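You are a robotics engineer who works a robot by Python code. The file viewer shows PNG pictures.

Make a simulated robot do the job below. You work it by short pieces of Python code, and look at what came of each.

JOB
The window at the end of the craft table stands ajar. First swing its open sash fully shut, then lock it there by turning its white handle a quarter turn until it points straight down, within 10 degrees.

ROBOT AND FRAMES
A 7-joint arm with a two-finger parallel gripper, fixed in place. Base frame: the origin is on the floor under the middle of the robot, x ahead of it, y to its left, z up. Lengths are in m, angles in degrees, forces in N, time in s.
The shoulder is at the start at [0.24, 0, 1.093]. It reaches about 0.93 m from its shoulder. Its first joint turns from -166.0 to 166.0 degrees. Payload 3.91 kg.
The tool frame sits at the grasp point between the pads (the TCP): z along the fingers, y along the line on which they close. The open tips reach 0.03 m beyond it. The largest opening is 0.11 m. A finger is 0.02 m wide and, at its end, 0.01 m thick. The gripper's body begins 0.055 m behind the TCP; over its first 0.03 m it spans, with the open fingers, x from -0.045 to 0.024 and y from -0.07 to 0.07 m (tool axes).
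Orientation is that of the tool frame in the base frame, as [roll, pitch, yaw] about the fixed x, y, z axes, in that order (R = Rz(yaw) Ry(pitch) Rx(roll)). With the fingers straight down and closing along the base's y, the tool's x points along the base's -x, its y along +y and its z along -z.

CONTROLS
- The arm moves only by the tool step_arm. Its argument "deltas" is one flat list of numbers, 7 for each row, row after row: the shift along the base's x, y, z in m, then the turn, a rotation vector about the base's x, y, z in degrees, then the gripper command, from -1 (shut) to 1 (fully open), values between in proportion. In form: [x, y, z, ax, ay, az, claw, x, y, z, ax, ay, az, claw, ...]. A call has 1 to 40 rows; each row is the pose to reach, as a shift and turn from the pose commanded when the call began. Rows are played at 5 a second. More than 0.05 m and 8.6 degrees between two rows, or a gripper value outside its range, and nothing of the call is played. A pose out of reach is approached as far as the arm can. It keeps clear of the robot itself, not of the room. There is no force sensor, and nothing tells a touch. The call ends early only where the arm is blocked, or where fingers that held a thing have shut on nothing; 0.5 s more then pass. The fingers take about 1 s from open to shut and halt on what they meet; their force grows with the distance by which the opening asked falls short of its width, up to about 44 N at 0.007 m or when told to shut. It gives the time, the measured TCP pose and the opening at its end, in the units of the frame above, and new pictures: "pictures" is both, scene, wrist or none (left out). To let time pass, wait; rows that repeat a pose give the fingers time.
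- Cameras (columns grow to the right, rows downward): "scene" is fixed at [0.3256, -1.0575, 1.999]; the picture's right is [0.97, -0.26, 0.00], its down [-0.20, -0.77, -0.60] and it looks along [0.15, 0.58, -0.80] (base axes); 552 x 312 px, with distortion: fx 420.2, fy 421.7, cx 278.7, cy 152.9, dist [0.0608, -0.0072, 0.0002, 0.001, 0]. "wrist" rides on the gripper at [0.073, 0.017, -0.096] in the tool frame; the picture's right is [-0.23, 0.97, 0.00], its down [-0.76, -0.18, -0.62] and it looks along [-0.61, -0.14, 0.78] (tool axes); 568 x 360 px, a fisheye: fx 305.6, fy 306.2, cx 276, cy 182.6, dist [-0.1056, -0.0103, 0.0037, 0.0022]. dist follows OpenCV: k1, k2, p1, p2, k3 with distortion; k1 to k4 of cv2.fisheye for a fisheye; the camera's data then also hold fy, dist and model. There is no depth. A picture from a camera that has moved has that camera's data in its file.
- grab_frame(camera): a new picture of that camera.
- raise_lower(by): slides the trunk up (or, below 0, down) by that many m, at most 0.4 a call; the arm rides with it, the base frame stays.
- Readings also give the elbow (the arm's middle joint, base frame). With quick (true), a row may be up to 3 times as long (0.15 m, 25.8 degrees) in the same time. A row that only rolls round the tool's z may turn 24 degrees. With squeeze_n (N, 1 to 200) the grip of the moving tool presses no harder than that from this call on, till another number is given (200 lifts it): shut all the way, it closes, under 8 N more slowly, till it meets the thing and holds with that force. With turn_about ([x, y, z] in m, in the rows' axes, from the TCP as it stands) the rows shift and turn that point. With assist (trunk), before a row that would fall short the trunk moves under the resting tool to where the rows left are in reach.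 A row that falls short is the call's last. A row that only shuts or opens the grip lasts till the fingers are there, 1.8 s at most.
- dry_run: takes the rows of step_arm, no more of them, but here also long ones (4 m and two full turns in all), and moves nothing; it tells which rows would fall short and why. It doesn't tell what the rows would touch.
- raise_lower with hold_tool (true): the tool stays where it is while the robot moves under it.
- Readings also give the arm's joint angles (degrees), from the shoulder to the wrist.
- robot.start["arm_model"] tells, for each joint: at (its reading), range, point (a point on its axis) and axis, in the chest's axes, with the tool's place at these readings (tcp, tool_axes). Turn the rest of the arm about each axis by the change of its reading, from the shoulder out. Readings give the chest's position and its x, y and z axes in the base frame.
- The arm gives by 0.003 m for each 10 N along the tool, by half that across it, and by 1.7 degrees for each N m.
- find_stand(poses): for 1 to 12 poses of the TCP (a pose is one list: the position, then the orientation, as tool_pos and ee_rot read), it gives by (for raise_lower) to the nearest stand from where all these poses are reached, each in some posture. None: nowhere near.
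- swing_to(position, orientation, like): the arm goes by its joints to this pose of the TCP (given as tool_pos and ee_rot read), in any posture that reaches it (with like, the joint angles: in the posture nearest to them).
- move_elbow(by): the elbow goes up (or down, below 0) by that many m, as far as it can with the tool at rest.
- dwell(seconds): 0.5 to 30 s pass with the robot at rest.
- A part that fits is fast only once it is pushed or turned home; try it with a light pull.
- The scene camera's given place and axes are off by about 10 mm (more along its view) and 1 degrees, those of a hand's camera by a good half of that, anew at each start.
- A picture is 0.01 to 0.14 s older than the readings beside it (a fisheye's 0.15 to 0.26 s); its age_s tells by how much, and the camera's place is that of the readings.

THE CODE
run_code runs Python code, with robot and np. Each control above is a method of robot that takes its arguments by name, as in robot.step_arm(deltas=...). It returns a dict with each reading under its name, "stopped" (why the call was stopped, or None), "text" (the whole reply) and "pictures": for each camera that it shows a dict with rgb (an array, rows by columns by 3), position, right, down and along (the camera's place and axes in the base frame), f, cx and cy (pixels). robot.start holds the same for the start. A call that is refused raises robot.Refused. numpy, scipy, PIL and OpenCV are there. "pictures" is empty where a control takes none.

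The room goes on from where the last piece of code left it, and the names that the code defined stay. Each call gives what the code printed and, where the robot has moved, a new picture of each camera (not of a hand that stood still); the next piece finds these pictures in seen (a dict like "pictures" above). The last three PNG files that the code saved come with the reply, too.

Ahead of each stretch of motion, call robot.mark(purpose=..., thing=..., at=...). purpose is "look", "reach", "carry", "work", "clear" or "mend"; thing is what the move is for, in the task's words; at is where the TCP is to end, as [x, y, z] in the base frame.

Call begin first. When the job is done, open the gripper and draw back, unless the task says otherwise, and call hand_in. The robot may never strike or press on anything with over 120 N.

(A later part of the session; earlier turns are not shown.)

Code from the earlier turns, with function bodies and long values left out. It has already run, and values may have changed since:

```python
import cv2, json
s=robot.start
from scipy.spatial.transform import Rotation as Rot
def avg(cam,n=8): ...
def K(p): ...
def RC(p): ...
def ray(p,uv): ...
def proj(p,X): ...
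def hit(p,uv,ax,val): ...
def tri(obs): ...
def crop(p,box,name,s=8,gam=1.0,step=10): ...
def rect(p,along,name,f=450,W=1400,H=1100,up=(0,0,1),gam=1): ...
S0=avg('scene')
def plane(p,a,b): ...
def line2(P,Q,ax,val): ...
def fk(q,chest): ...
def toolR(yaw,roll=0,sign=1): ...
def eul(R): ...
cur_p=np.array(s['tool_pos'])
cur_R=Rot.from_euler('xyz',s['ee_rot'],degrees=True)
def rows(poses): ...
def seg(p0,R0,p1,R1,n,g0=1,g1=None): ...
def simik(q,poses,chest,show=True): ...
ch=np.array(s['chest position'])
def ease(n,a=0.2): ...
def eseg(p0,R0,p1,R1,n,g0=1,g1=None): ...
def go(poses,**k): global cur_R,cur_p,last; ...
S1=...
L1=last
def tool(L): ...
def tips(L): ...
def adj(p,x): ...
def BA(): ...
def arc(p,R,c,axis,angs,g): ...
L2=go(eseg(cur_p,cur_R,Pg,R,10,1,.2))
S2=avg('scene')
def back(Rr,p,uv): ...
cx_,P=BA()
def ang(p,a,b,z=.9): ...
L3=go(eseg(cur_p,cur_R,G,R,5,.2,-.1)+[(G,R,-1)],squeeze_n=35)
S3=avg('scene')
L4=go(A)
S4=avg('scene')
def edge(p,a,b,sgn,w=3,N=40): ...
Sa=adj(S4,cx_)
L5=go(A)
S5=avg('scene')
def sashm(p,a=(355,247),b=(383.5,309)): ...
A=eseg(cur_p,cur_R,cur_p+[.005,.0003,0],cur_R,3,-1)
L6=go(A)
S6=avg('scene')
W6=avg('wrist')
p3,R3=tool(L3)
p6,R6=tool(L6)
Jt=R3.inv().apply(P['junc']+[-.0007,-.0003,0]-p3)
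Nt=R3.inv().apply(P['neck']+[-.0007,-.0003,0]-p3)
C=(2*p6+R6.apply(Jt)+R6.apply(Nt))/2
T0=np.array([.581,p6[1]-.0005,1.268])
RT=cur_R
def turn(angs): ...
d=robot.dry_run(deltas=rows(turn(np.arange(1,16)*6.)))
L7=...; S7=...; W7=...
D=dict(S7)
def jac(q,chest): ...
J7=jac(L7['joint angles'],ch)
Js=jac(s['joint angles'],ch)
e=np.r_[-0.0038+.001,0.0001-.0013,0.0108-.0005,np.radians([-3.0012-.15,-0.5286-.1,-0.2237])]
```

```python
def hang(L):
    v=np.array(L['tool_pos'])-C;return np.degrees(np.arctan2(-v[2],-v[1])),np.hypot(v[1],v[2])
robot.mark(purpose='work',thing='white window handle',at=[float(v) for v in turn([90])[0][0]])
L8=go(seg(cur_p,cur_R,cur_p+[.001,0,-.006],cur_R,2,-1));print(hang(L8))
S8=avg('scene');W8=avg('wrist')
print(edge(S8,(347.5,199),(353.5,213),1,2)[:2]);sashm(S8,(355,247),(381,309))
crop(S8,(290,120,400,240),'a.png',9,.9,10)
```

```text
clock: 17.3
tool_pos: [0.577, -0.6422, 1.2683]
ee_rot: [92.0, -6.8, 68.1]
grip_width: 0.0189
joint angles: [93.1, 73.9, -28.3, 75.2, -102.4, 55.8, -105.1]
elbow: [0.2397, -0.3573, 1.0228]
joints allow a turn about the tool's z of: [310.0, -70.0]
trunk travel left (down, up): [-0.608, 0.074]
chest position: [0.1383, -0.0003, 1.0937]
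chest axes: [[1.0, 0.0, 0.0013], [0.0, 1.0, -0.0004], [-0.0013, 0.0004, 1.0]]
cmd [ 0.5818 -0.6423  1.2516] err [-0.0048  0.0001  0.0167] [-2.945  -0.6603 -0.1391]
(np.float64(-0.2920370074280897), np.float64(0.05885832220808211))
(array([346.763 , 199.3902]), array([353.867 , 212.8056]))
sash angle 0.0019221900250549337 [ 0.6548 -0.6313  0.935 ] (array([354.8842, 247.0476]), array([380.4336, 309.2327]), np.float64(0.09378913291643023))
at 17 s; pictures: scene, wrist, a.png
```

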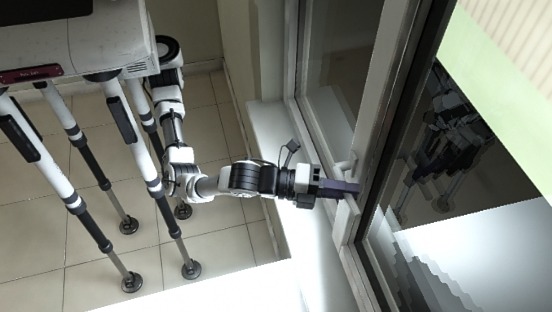

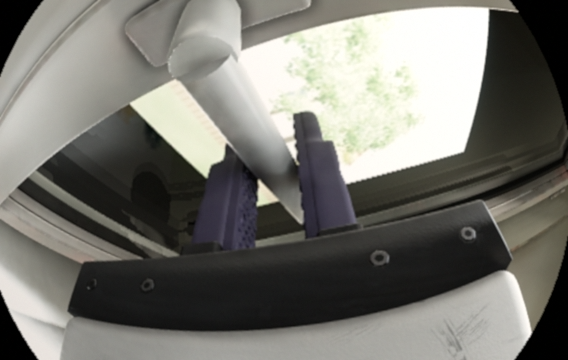

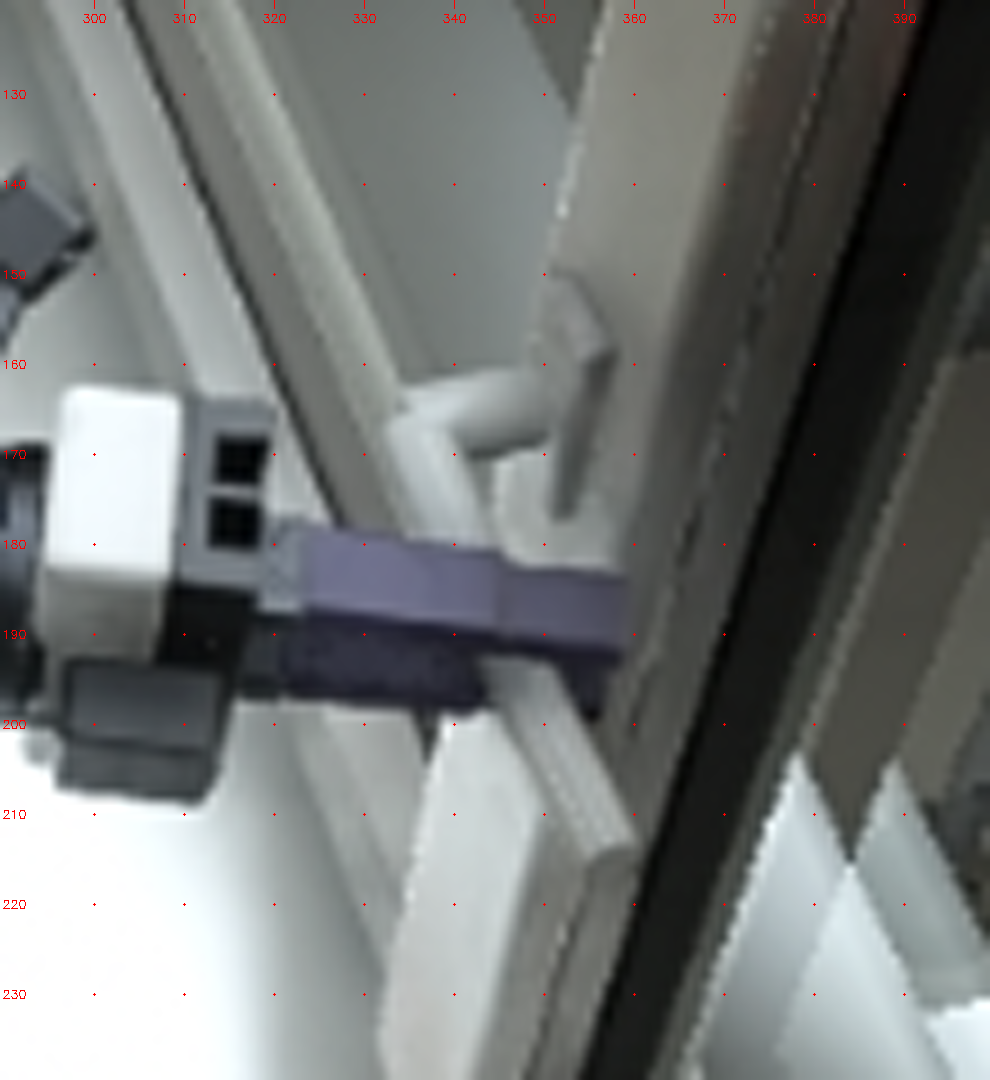

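```python
def shift(A_,B_,box,warp=cv2.MOTION_TRANSLATION):
    x0,y0,x1,y1=box
    a=A_['rgb'].astype(np.float32).mean(2)[y0:y1,x0:x1];b=B_['rgb'].astype(np.float32).mean(2)
    M=np.array([[1,0,x0],[0,1,y0]],np.float32)
    try:c,M=cv2.findTransformECC(a,b,M,warp,(3,200,1e-7),None,3)
    except Exception as e:return None
    return (M[:,2]-[x0,y0]).round(2)
boxes={'body':(0,55,70,86),'vent':(118,50,160,76),'head':(60,0,100,28),'leg':(140,170,172,205),'leg2':(60,185,92,220),'foot':(178,255,205,282),'frame':(280,80,310,110)}
for nm,S,L in [('0',S0,s),('1',S1,L1),('2',S2,L2),('3',S3,L3),('4',S4,L4),('5',S5,L5),('6',S6,L6),('7',S7,L7),('8',S8,L8)]:
    print(nm,{k:tuple(float(x) for x in shift(S2,S,b)) for k,b in boxes.items()})
    x,Rm,pts=fk(L['joint angles'],np.zeros(3));Ca=np.array(L['chest axes']).T
    print('    tcp-fk',np.array(L['tool_pos'])-(Ca@x+L['chest position']),'elb-fk',np.array(L['elbow'])-(Ca@pts[3]+L['chest position']))
print({k:shift(S7,S8,b) for k,b in {'elbow':(160,150,195,195),'wrist':(225,165,270,198),'grip':(293,160,322,200),'tip':(335,178,362,200)}.items()})
print({k:shift(W7,W8,b) for k,b in {'junc':(165,20,250,90),'lev':(220,100,290,135),'f1':(290,108,340,160),'f2':(205,150,235,185),'far':(440,120,480,170)}.items()})
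```

```text
Traceback (most recent call last):
  File "code20", line 11, in <module>
    print(nm,{k:tuple(float(x) for x in shift(S2,S,b)) for k,b in boxes.items()})
                                        ~~~~~^^^^^^^^
TypeError: 'NoneType' object is not iterable
at 17 s; pictures: none, as the robot has not moved
```

```python
for nm,S,L in [('0',S0,s),('1',S1,L1),('2',S2,L2),('3',S3,L3),('4',S4,L4),('5',S5,L5),('6',S6,L6),('7',S7,L7),('8',S8,L8)]:
    print(nm,' '.join(f"{k}{shift(S2,S,b)}" for k,b in boxes.items()))
    x,Rm,pts=fk(L['joint angles'],np.zeros(3));Ca=np.array(L['chest axes']).T
    print('    tcp-fk',np.array(L['tool_pos'])-(Ca@x+L['chest position']),'elb-fk',np.array(L['elbow'])-(Ca@pts[3]+L['chest position']))
print({k:shift(S7,S8,b) for k,b in {'elbow':(160,150,195,195),'wrist':(225,165,270,198),'grip':(293,160,322,200),'tip':(335,178,362,200)}.items()})
print({k:shift(W7,W8,b) for k,b in {'junc':(165,20,250,90),'lev':(220,100,290,135),'f1':(290,108,340,160),'f2':(205,150,235,185),'far':(440,120,480,170)}.items()})
```

```text
0 body[-0.1   0.08] vent[-0.64  0.62] head[-0.02  0.05] legNone leg2[0.04 0.06] foot[2.41 7.52] frame[-0.04 -0.12]
    tcp-fk [-0.0001  0.0006 -0.001 ] elb-fk [-0.0024 -0.0011 -0.0003]
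1 body[ 0.04 -0.01] vent[-0.53  0.38] head[-0.09 -0.02] legNone leg2[ 0.05 -0.13] foot[2.17 7.49] frame[-0.07 -0.16]
    tcp-fk [-0.0011 -0.0002  0.0007] elb-fk [ 0.0015 -0.0023  0.0001]
2 body[ 0.01 -0.01] vent[-0.21 -0.03] head[-0.    0.01] leg[-0.05  0.01] leg2[ 0. -0.] foot[-0.01 -0.02] frame[-0.08  0.07]
    tcp-fk [-0.0017  0.0011  0.    ] elb-fk [-0.0008  0.0003  0.0017]
3 body[0.13 0.18] vent[-0.07  0.08] head[0.22 0.12] leg[13.38 -2.41] leg2[0.08 0.04] foot[1.92 3.55] frame[ 0.05 -6.6 ]
    tcp-fk [-0.0022 -0.0002 -0.    ] elb-fk [ 0.001  -0.0008 -0.0023]
4 body[0.33 0.33] vent[-0.1   0.39] head[0.26 0.27] legNone leg2[0.17 0.11] foot[2.14 7.54] frameNone
    tcp-fk [-0.0021  0.0004 -0.0003] elb-fk [0.0003 0.0017 0.0018]
5 body[0.34 0.19] vent[-0.17  0.35] head[0.33 0.2 ] legNone leg2[0.17 0.06] foot[2.14 7.46] frameNone
    tcp-fk [ 0.0001  0.0005 -0.0003] elb-fk [-0.0019  0.0004  0.0008]
6 body[0.07 0.24] vent[-0.43  0.35] head[-0.07  0.23] legNone leg2[0.04 0.08] foot[2.18 7.51] frameNone
    tcp-fk [ 0.0001  0.0005 -0.0005] elb-fk [-0.0018  0.0003  0.0003]
7 body[-0.26  0.1 ] vent[-0.64  0.21] head[-0.35  0.07] legNone leg2[-0.09  0.06] foot[2.2  7.52] frameNone
    tcp-fk [-0.      0.0001 -0.    ] elb-fk [-0.0021  0.0008 -0.0007]
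8 body[-0.44  0.08] vent[-0.79  0.14] head[-0.55  0.06] legNone leg2[-0.13  0.07] foot[2.15 7.43] frameNone
    tcp-fk [ 0.0016  0.001  -0.0011] elb-fk [ 0.0038 -0.0021 -0.0012]
{'elbow': array([-0.05,  0.03]), 'wrist': array([-0.01,  0.25]), 'grip': array([-0.09,  0.17]), 'tip': array([-0.07, -0.18])}
{'junc': array([-2.62,  1.65]), 'lev': array([-1.39,  0.54]), 'f1': array([0.15, 0.04]), 'f2': array([ 0.18, -0.38]), 'far': array([ 2.14, -1.5 ])}
at 17 s; pictures: none, as the robot has not moved
```

```python
L9=go(seg(cur_p,cur_R,cur_p+[0,0.0005,-.008],cur_R,3,-1));print(hang(L9))
S9=avg('scene');W9=avg('wrist')
print(edge(S9,(347.5,199),(353.5,213),1,2)[:2]);sashm(S9,(355,247),(381,309))
print(' '.join(f"{k}{shift(S2,S9,boxes[k])}" for k in ('body','vent','head')))
crop(S9,(290,120,400,240),'a.png',9,.9,10)
```

```text
clock: 18.2
tool_pos: [0.5783, -0.6436, 1.2669]
ee_rot: [91.3, -7.4, 68.0]
grip_width: 0.0186
joint angles: [93.0, 73.3, -28.4, 75.6, -102.7, 55.1, -104.7]
elbow: [0.2361, -0.3543, 1.0192]
joints allow a turn about the tool's z of: [310.0, -70.0]
trunk travel left (down, up): [-0.608, 0.074]
chest position: [0.1383, -0.0001, 1.0934]
chest axes: [[1.0, 0.0, 0.002], [0.0, 1.0, -0.0008], [-0.002, 0.0008, 1.0]]
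cmd [ 0.5818 -0.6418  1.2436] err [-0.0035 -0.0018  0.0233] [-2.6481 -1.5235 -0.3496]
(np.float64(1.0458166639261086), np.float64(0.06026759705335305))
(array([346.8697, 199.2655]), array([352.7833, 213.302 ]))
sash angle 0.006950338597724319 [ 0.6548 -0.6313  0.935 ] (array([354.8817, 247.0486]), array([380.4362, 309.2317]), np.float64(0.09624005270605399))
body[-0.78 -0.04] vent[-1.15  0.  ] head[-0.97 -0.11]
at 18 s; pictures: scene, wrist, a.png
```

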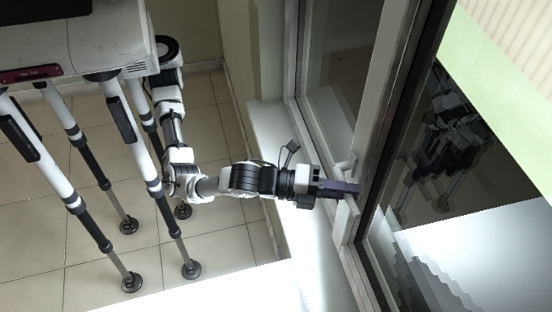

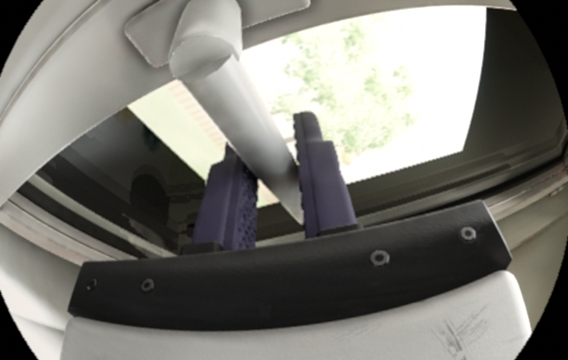

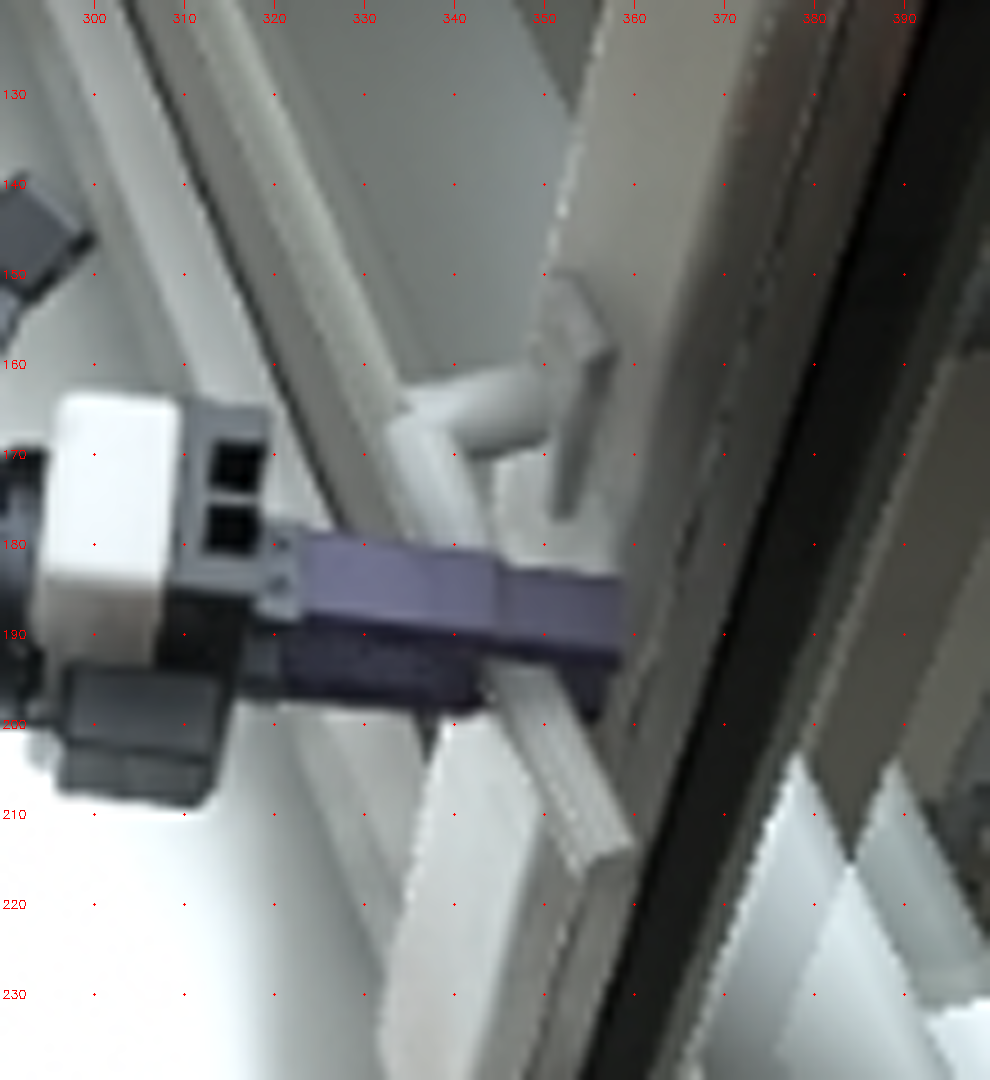

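```python
def tpose(th,lead,tw=8,xp=.5815):
    t=np.radians(th);rad=np.array([0,-np.cos(t),-np.sin(t)]);tan=np.array([0,np.sin(t),-np.cos(t)])
    p=C+.0598*rad+lead*tan;p[0]=xp
    return (p,Rot.from_euler('x',th+tw,degrees=True)*RT,-1)
def lag(L):
    t=np.radians(hang(L)[0]);e=cur_p-np.array(L['tool_pos'])
    return e@[0,np.sin(t),-np.cos(t)],e@[0,-np.cos(t),-np.sin(t)]
th=1.;lead=.0233
robot.mark(purpose='work',thing='white window handle',at=[float(v) for v in turn([90])[0][0]])
for k in range(6):
    step=12 if k==0 else 15
    Lk=go([tpose(th+step*i/3,lead) for i in (1,2,3)])
    a,r=hang(Lk);lg=lag(Lk);print('>>> angle',a,r,'lag',lg)
    ok=a>th+step*.45 and lg[0]<.030 and Lk['grip_width']<.022 and not Lk['stopped']
    th,lead=a,lg[0]
    if not ok or th>68:break
S10=avg('scene');W10=avg('wrist');sashm(S10,(355,247),(381,309))
crop(S10,(290,120,400,240),'a.png',9,.9,10)
```

```text
clock: 19.2
tool_pos: [0.575, -0.6402, 1.2517]
ee_rot: [95.4, -18.0, 67.0]
grip_width: 0.0178
joint angles: [93.5, 73.4, -29.0, 75.8, -103.3, 58.5, -93.4]
elbow: [0.2312, -0.3544, 1.0198]
joints allow a turn about the tool's z of: [290.0, -80.0]
trunk travel left (down, up): [-0.608, 0.074]
chest position: [0.138, -0.0002, 1.0933]
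chest axes: [[1.0, 0.0, 0.0017], [0.0, 1.0, 0.0], [-0.0017, 0.0, 1.0]]
cmd [ 0.5815 -0.6364  1.2318] err [-0.0065 -0.0038  0.0199] [-2.3262 -1.7669 -0.7732]
>>> angle 15.996608426992758 0.059147881302115075 lag (np.float64(0.02014198508105963), np.float64(0.0017884004764310755))
clock: 20.3
tool_pos: [0.5771, -0.6325, 1.2361]
ee_rot: [104.0, -34.4, 63.0]
grip_width: 0.0179
joint angles: [93.0, 74.1, -28.3, 75.1, -103.7, 65.8, -76.5]
elbow: [0.2377, -0.3554, 1.0273]
joints allow a turn about the tool's z of: [270.0, -90.0]
trunk travel left (down, up): [-0.608, 0.074]
chest position: [0.139, -0.001, 1.0942]
chest axes: [[1.0, 0.0, 0.0014], [0.0, 1.0, 0.0011], [-0.0014, -0.0011, 1.0]]
cmd [ 0.5815 -0.6242  1.2199] err [-0.0044 -0.0083  0.0162] [-2.2216 -1.3154 -1.4188]
>>> angle 32.98090142028248 0.058600985270189976 lag (np.float64(0.018059300776323377), np.float64(0.00186058284109805))
clock: 21.3
tool_pos: [0.5762, -0.6218, 1.2229]
ee_rot: [115.5, -49.3, 55.6]
grip_width: 0.0178
joint angles: [93.0, 74.9, -28.3, 73.9, -100.9, 71.9, -62.0]
elbow: [0.2343, -0.3555, 1.0311]
joints allow a turn about the tool's z of: [240.0, -110.0]
trunk travel left (down, up): [-0.608, 0.074]
chest position: [0.1394, -0.0021, 1.0941]
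chest axes: [[1.0, 0.0, 0.0009], [0.0, 1.0, 0.002], [-0.0009, -0.002, 1.0]]
cmd [ 0.5815 -0.61    1.2115] err [-0.0053 -0.0118  0.0114] [-2.0583 -1.0907 -1.4313]
>>> angle 49.54519311301298 0.0592705132491104 lag (np.float64(0.016420111282209236), np.float64(0.0010001951423592446))
clock: 22.3
tool_pos: [0.5777, -0.6072, 1.2138]
ee_rot: [136.0, -61.5, 38.9]
grip_width: 0.0179
joint angles: [92.6, 75.9, -28.0, 72.1, -97.3, 77.6, -48.3]
elbow: [0.2392, -0.3577, 1.0357]
joints allow a turn about the tool's z of: [220.0, -120.0]
trunk travel left (down, up): [-0.608, 0.074]
chest position: [0.1398, -0.0023, 1.0939]
chest axes: [[1.0, 0.0, 0.0004], [0.0, 1.0, 0.0023], [-0.0004, -0.0023, 1.0]]
cmd [ 0.5815 -0.5942  1.2069] err [-0.0038 -0.013   0.0069] [-1.9069 -0.3236 -1.3044]
>>> angle 66.24204127301992 0.05921843511337802 lag (np.float64(0.014642157663822482), np.float64(0.0010415621772616136))
clock: 23.3
tool_pos: [0.5769, -0.5922, 1.2101]
ee_rot: [172.4, -68.3, 5.6]
grip_width: 0.0182
joint angles: [92.0, 76.4, -27.3, 70.5, -93.0, 82.0, -34.6]
elbow: [0.2437, -0.3571, 1.0397]
joints allow a turn about the tool's z of: [200.0, -130.0]
trunk travel left (down, up): [-0.608, 0.074]
chest position: [0.1397, -0.0033, 1.0932]
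chest axes: [[1.0, 0.0, 0.0001], [0.0, 1.0, 0.0028], [-0.0001, -0.0028, 1.0]]
cmd [ 0.5815 -0.578   1.2067] err [-0.0046 -0.0142  0.0034] [-2.0471 -0.1469 -1.4615]
>>> angle 81.30230841538248 0.05857359753009447 lag (np.float64(0.014579248343423713), np.float64(0.001241770886333507))
sash angle -0.0010998032519459419 [ 0.6548 -0.6313  0.935 ] (array([354.8791, 247.0496]), array([380.4248, 309.2363]), np.float64(0.09676751839964681))
at 23 s; pictures: scene, wrist, a.png
```

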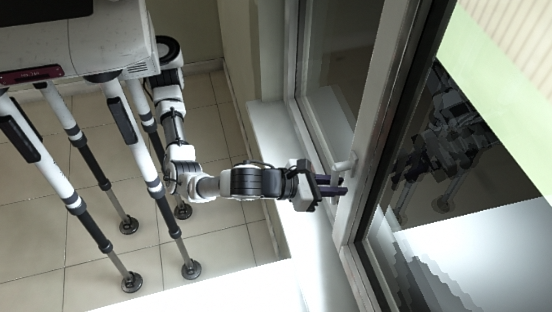

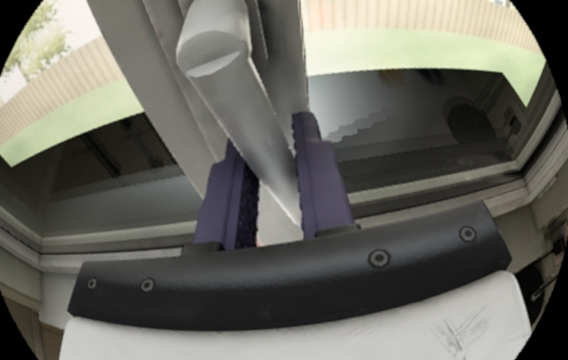

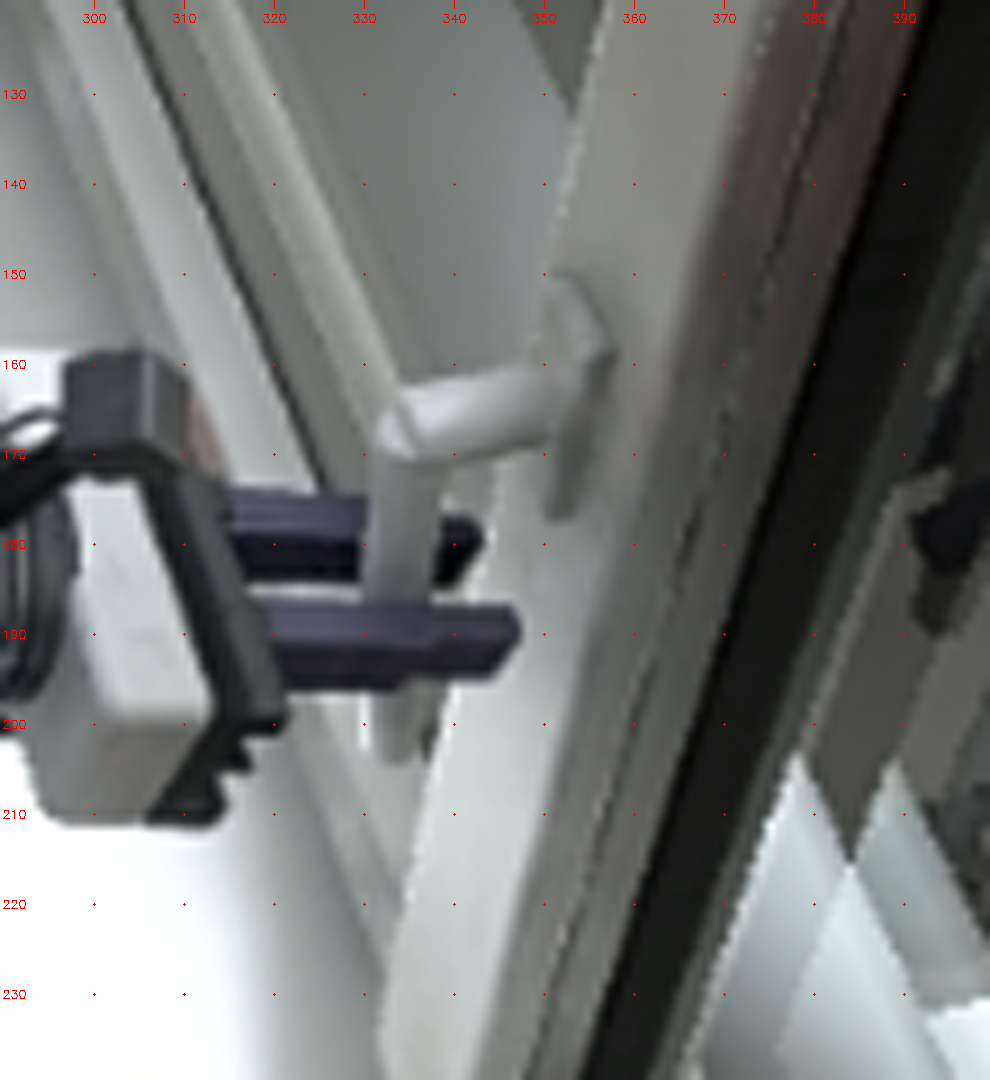

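```python
def levang(p,j,e):
    a=hit(p,j,0,.582);b=hit(p,e,0,.582);v=b-a;return np.degrees(np.arctan2(-v[2],-v[1])),np.linalg.norm(v)
print('before',levang(Sa,(336,166.5),(333,201.5)),'level',levang(Sa,(336,166.5),(357.3,214.5)))
L11=go([tpose(th+(90-th)*t,lead,7) for t in (.4,.8,1)]);print(hang(L11),lag(L11))
S11=avg('scene');W11=avg('wrist');sashm(S11,(355,247),(381,309))
def endp(a): t=np.radians(a);return [.582,C[1]-.12*np.cos(t),1.268-.12*np.sin(t)]
for a in (80,85,90,95,100):print(a,proj(Sa,endp(a)),proj(adj(W11,cx_),endp(a)))
crop(S11,(290,120,400,240),'a.png',9,.9,10)
R11=rect(adj(W11,cx_),(1,0,-1),'b.png',f=600)
```

```text
before (np.float64(82.03013086108145), np.float64(0.11853902225567228)) level (np.float64(-1.2273859681750698), np.float64(0.1213777737872323))
clock: 24.2
tool_pos: [0.5764, -0.5836, 1.2097]
ee_rot: [-166.3, -67.8, -14.2]
grip_width: 0.0183
joint angles: [91.7, 76.5, -26.9, 70.0, -90.9, 83.9, -27.9]
elbow: [0.2432, -0.3586, 1.0391]
joints allow a turn about the tool's z of: [190.0, -140.0]
trunk travel left (down, up): [-0.608, 0.074]
chest position: [0.1401, -0.0024, 1.0939]
chest axes: [[1.0, -0.0001, -0.0001], [0.0001, 1.0, 0.0036], [0.0001, -0.0036, 1.0]]
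cmd [ 0.5815 -0.5688  1.2082] err [-0.0051 -0.0148  0.0015] [-1.8667 -0.048  -1.4888]
(np.float64(89.74688043517756), np.float64(0.058300568916141986)) (np.float64(0.014843287849472357), np.float64(0.0014344399821325563))
sash angle -0.0018790253156931859 [ 0.6548 -0.6313  0.935 ] (array([354.8839, 247.0477]), array([380.4293, 309.2344]), np.float64(0.09589037833726329))
80 [[334.2003 203.5365]] [[337.7994 206.5078]]
85 [[332.633  200.1037]] [[320.5905 211.7392]]
90 [[331.116  196.4895]] [[303.2161 216.2112]]
95 [[329.6568 192.7172]] [[285.7284 219.9327]]
100 [[328.262  188.8096]] [[268.1768 222.9109]]
at 24 s; pictures: scene, wrist, a.png, b.png
```

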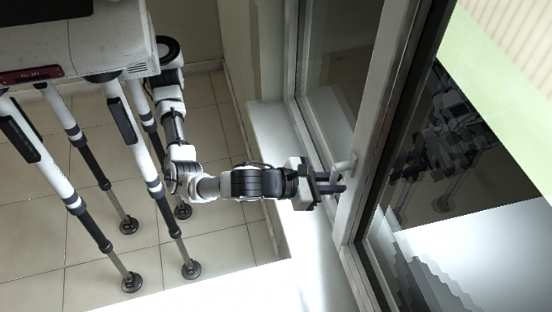

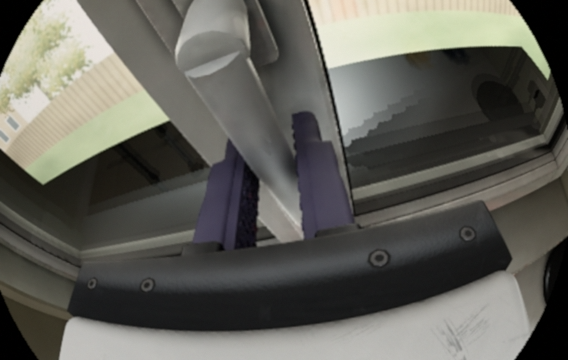

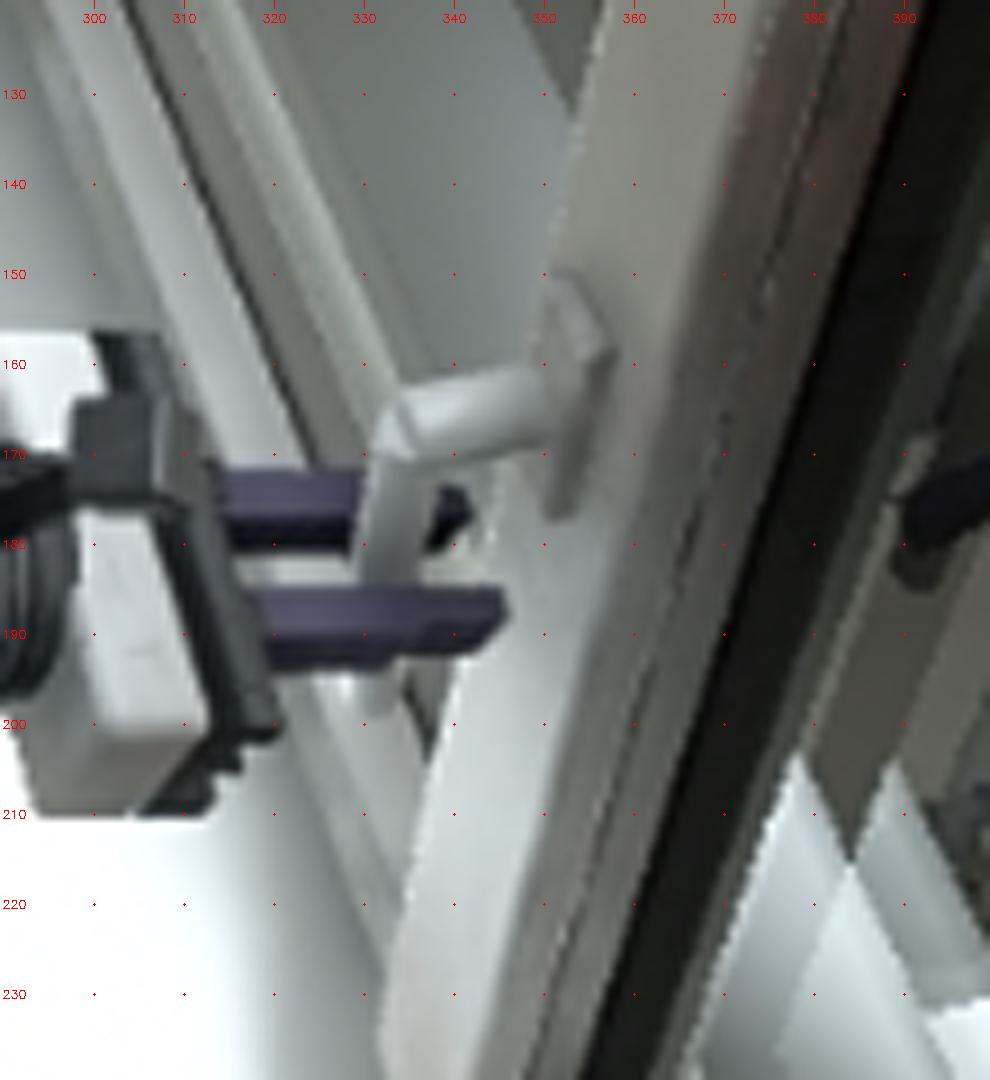

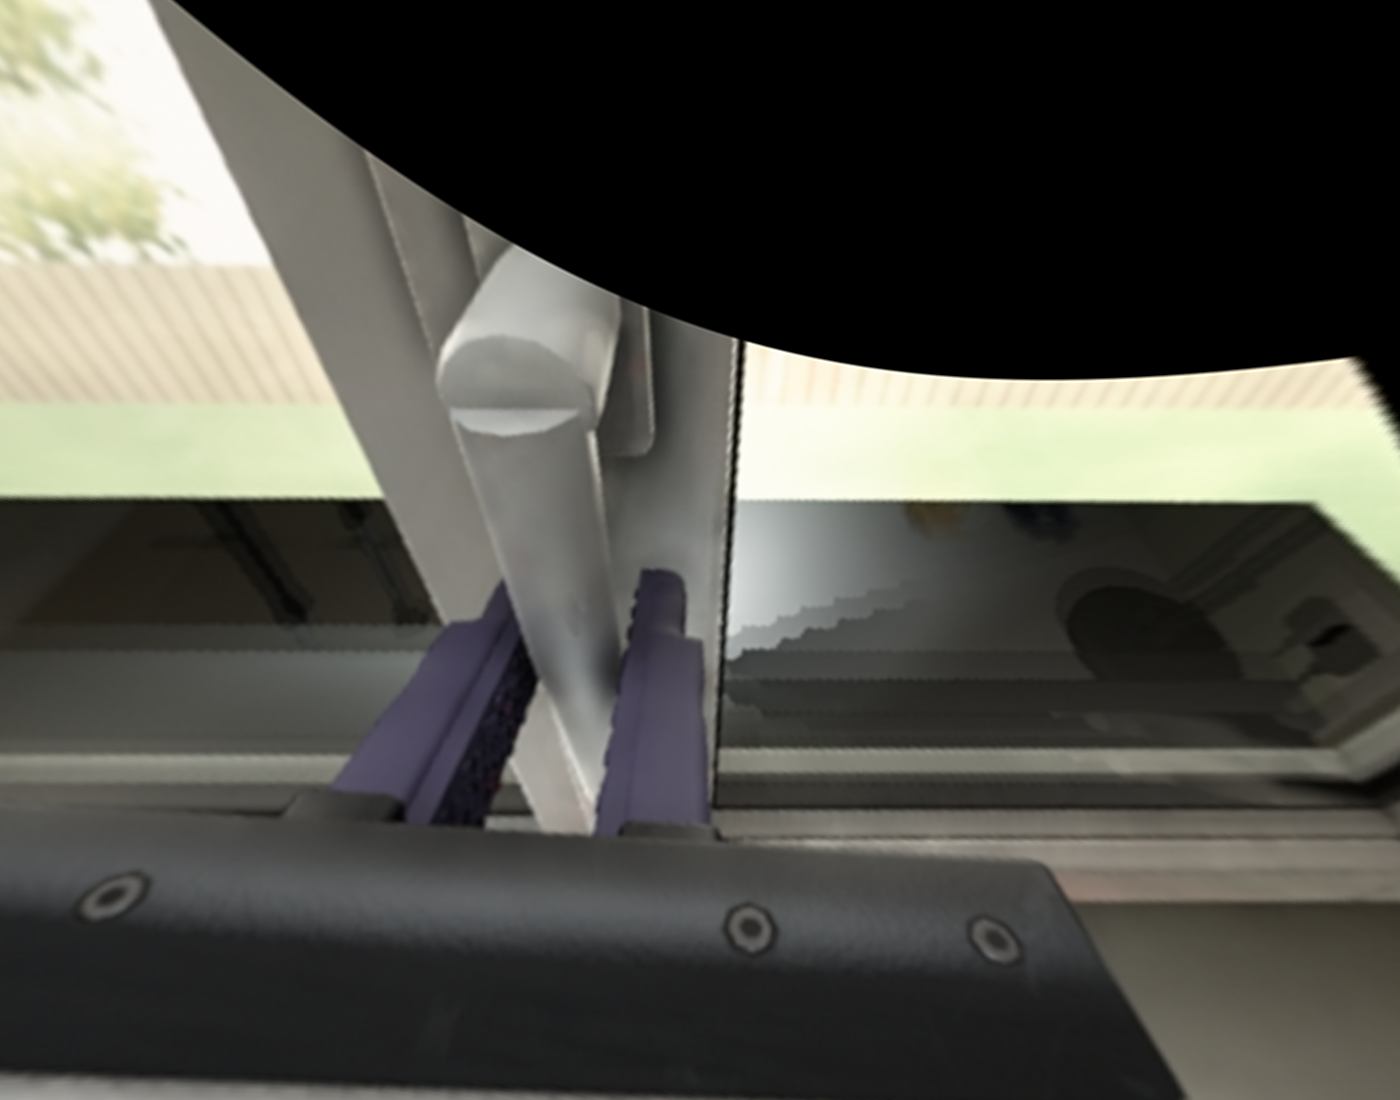

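```python
p11,_=tool(L11);Rrel=Rot.from_euler('x',90.5,degrees=True)*RT
tgt=p11+[-.004,0,0]
robot.mark(purpose='work',thing='white window handle',at=[float(v) for v in tgt])
L12=go(eseg(cur_p,cur_R,tgt,Rrel,4,-1));print(hang(L12))
S12=avg('scene');sashm(S12,(355,247),(381,309))
print(' '.join(f"{k}{shift(S2,S12,boxes[k])}" for k in ('body','vent','head')))
```

```text
clock: 25.2
tool_pos: [0.5738, -0.5834, 1.2112]
ee_rot: [-179.1, -68.2, -0.9]
grip_width: 0.0169
joint angles: [92.0, 76.7, -27.1, 69.5, -90.9, 83.8, -33.1]
elbow: [0.247, -0.3607, 1.0423]
joints allow a turn about the tool's z of: [200.0, -130.0]
trunk travel left (down, up): [-0.608, 0.074]
chest position: [0.1409, -0.0009, 1.0938]
chest axes: [[1.0, 0.0001, -0.0009], [-0.0001, 1.0, 0.0004], [0.0009, -0.0004, 1.0]]
cmd [ 0.5724 -0.5836  1.2097] err [0.0014 0.0002 0.0015] [-0.1657  0.0977 -0.0636]
(np.float64(89.94193997182663), np.float64(0.056800029162700987))
sash angle 0.13078055610969347 [ 0.6535 -0.6314  0.935 ] (array([354.4763, 247.2161]), array([380.121 , 309.3627]), np.float64(0.09576179105421545))
body[ 0.28 -0.14] vent[-0.09  0.15] head[ 0.38 -0.17]
at 25 s; pictures: scene, wrist
```

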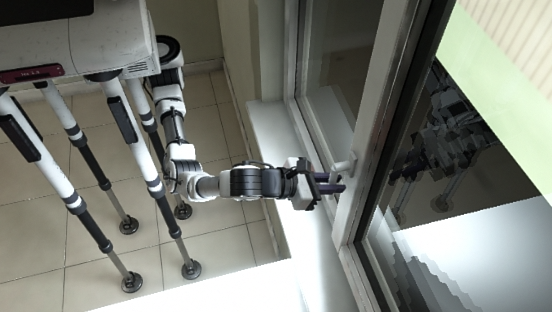

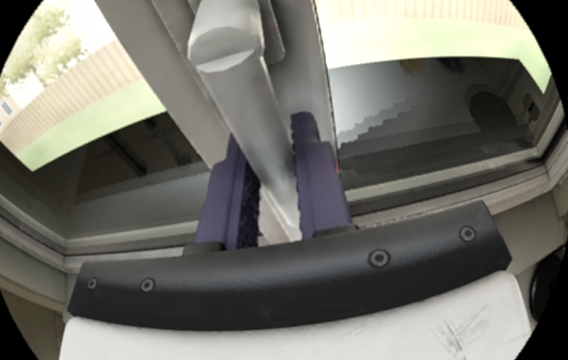

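```python
robot.mark(purpose='work',thing='white window handle',at=[float(v) for v in cur_p+[-.004,0,0]])
L13=go(seg(cur_p,cur_R,cur_p+[-.004,0,0],cur_R,2,-1));print(hang(L13))
S13=avg('scene');sashm(S13,(355,247),(381,309))
```

```text
clock: 25.9
tool_pos: [0.5737, -0.5834, 1.2112]
ee_rot: [-179.2, -68.2, -0.6]
grip_width: 0.0169
joint angles: [92.1, 76.7, -27.2, 69.6, -90.8, 83.9, -33.2]
elbow: [0.2414, -0.3575, 1.041]
joints allow a turn about the tool's z of: [200.0, -130.0]
trunk travel left (down, up): [-0.608, 0.074]
chest position: [0.1412, -0.0001, 1.0954]
chest axes: [[1.0, 0.0, -0.0016], [0.0, 1.0, 0.0006], [0.0016, -0.0006, 1.0]]
cmd [ 0.5684 -0.5836  1.2097] err [0.0053 0.0002 0.0015] [-0.203   0.0978  0.1435]
(np.float64(89.94193997182663), np.float64(0.056800029162700987))
sash angle 0.1407285796627277 [ 0.6535 -0.6315  0.935 ] (array([354.4691, 247.2192]), array([380.1236, 309.3618]), np.float64(0.09394117435382124))
at 26 s; pictures: scene, wrist
```

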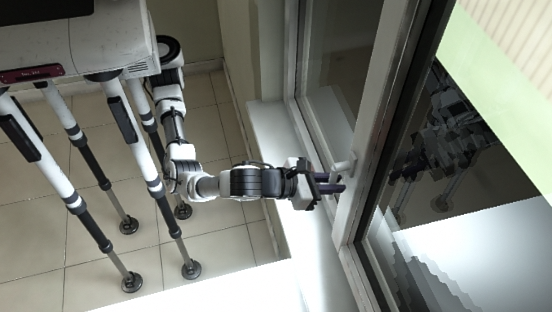

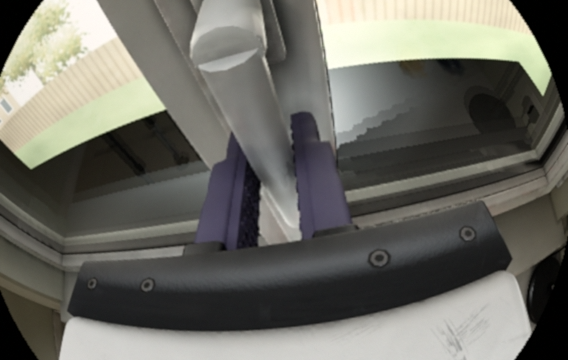

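```python
home=np.array([.5778,-.5835,1.2105]);out=home+[-.14,.02,.02]
A=seg(cur_p,cur_R,home,cur_R,2,-1)+[(home,cur_R,0.)]+eseg(home,cur_R,out,cur_R,8,0.,1.)
d=robot.dry_run(deltas=rows(A));print(d['text'])
if 'would fall short' not in d['text']:
    robot.mark(purpose='clear',thing='white window handle',at=[float(v) for v in out])
    L14=go(A)
    S14=avg('scene');W14=avg('wrist');sashm(S14,(355,247),(381,309))
    crop(S14,(290,120,400,240),'a.png',9,1.2,10)
    R14=rect(adj(W14,cx_),(1,0,-.6),'b.png',f=700)
    for a in (80,90,100):print(a,proj(Sa,endp(a)),proj(R14,endp(a)))
    print(proj(R14,[.582,C[1],1.268]))
```

```text
every row is in reach
clock: 29.7
tool_pos: [0.4378, -0.565, 1.2323]
ee_rot: [-178.3, -68.2, -1.7]
grip_width: 0.1079
joint angles: [103.4, 74.3, -21.2, 78.0, -84.7, 94.7, -30.6]
elbow: [0.17, -0.349, 1.0296]
joints allow a turn about the tool's z of: [200.0, -140.0]
trunk travel left (down, up): [-0.608, 0.074]
chest position: [0.1398, -0.0007, 1.0943]
chest axes: [[1.0, 0.0, -0.0001], [0.0, 1.0, 0.0], [0.0001, 0.0, 1.0]]
cmd [ 0.4378 -0.5635  1.2305] err [ 0.     -0.0015  0.0018] [ 0.1313  0.0912 -0.1206]
sash angle 0.01767640693959511 [ 0.6548 -0.6313  0.935 ] (array([354.8763, 247.0509]), array([380.4416, 309.2296]), np.float64(0.10600971190660434))
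80 [[334.2003 203.5365]] [[754.1172 676.4223]]
90 [[331.116  196.4895]] [[700.2694 680.0117]]
100 [[328.262  188.8096]] [[646.4234 676.4223]]
[[700.3486 375.3623]]
at 30 s; pictures: scene, wrist, a.png, b.png
```

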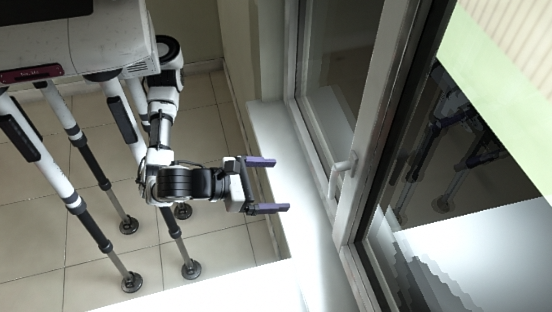

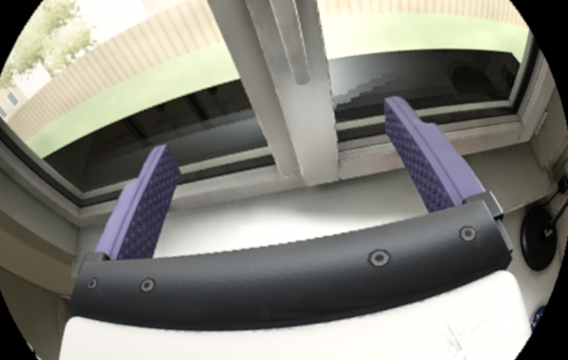

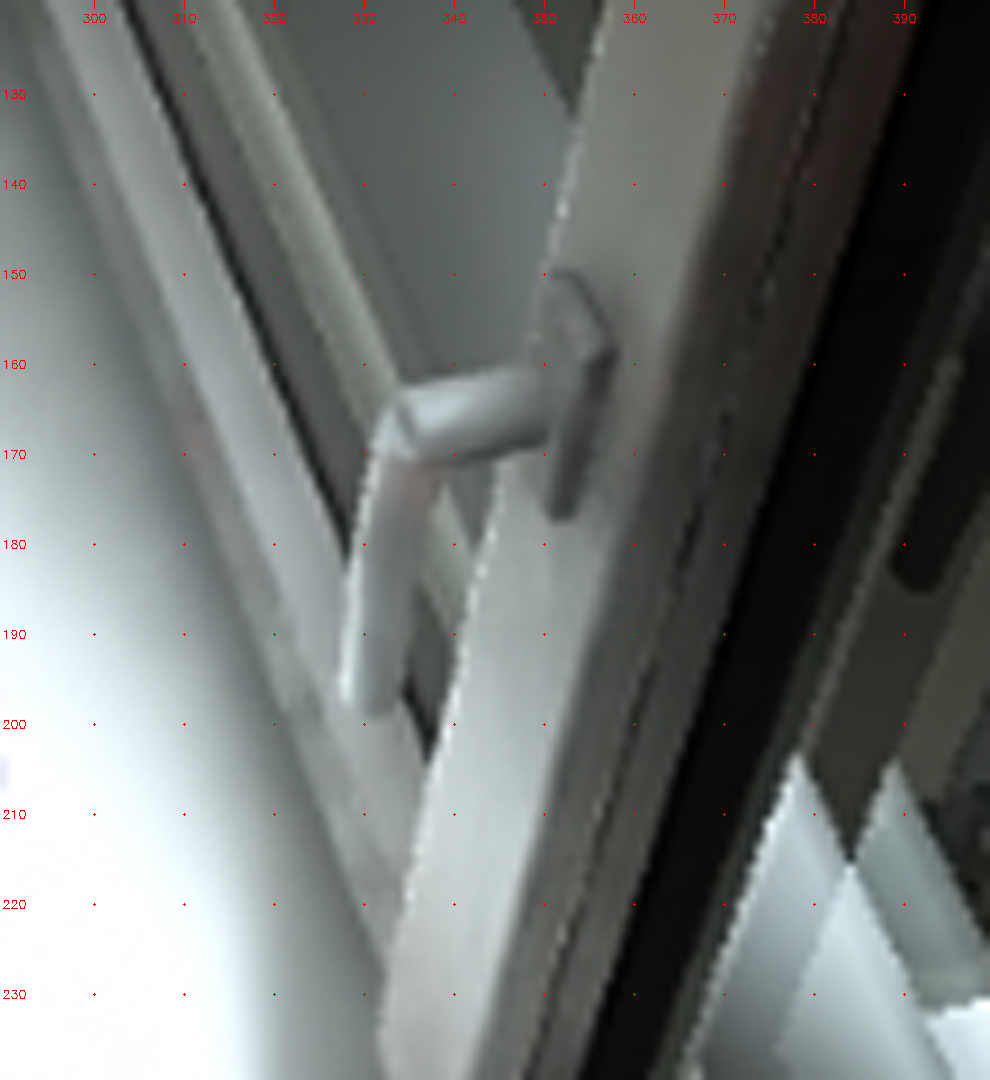

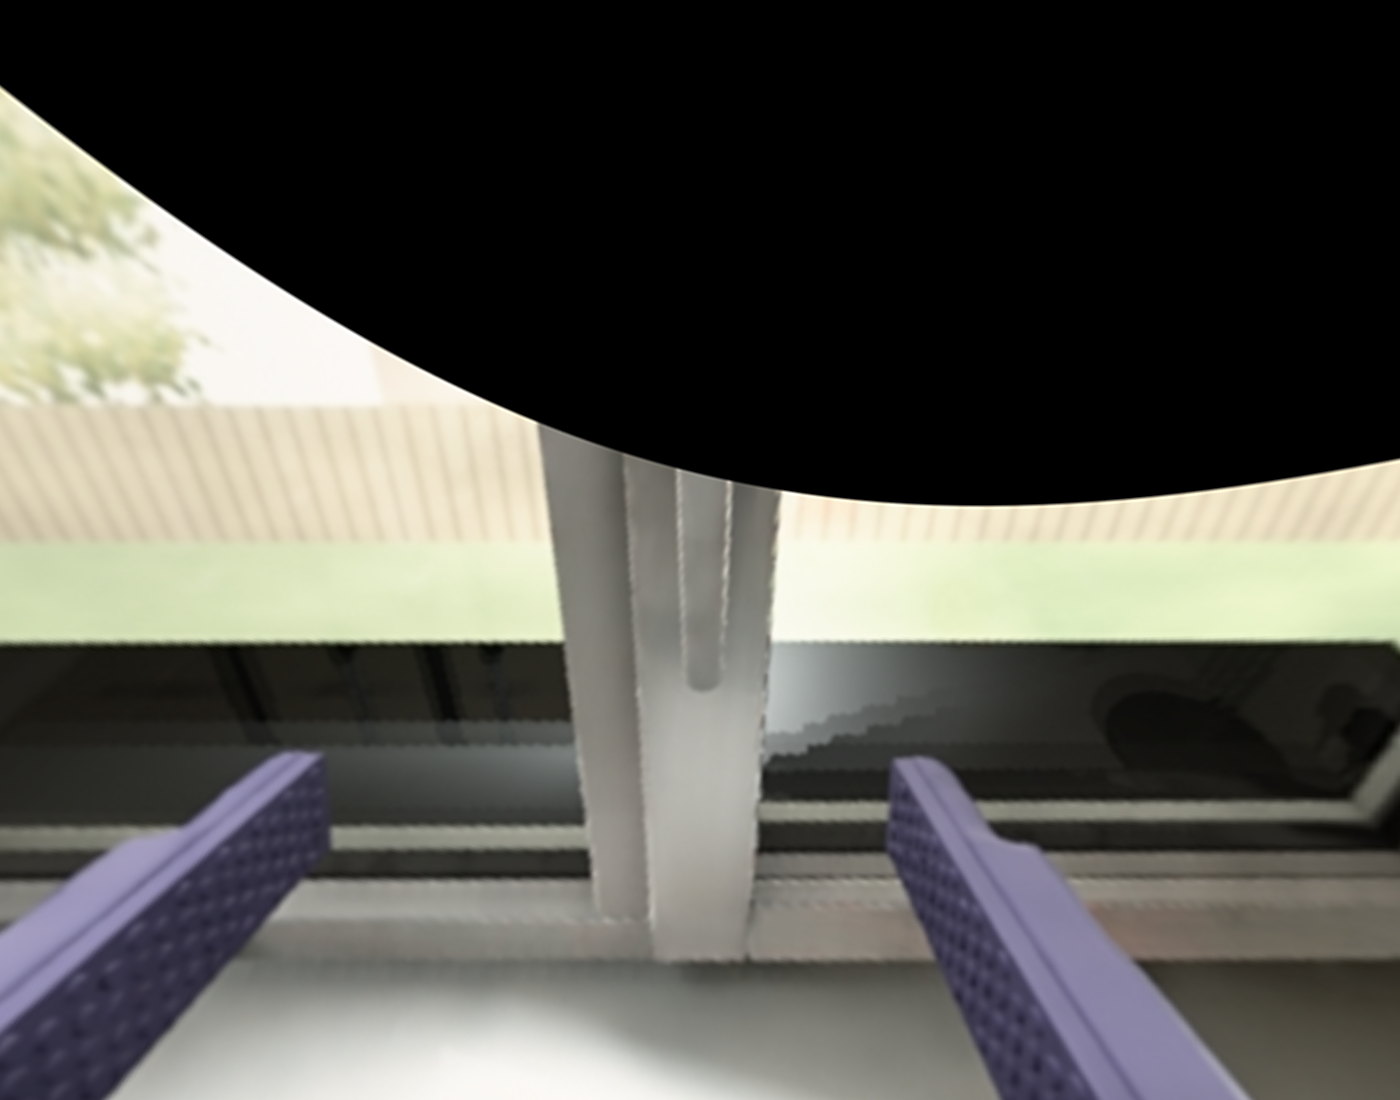

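Request:
hand_in()

```text
Handed in.
```

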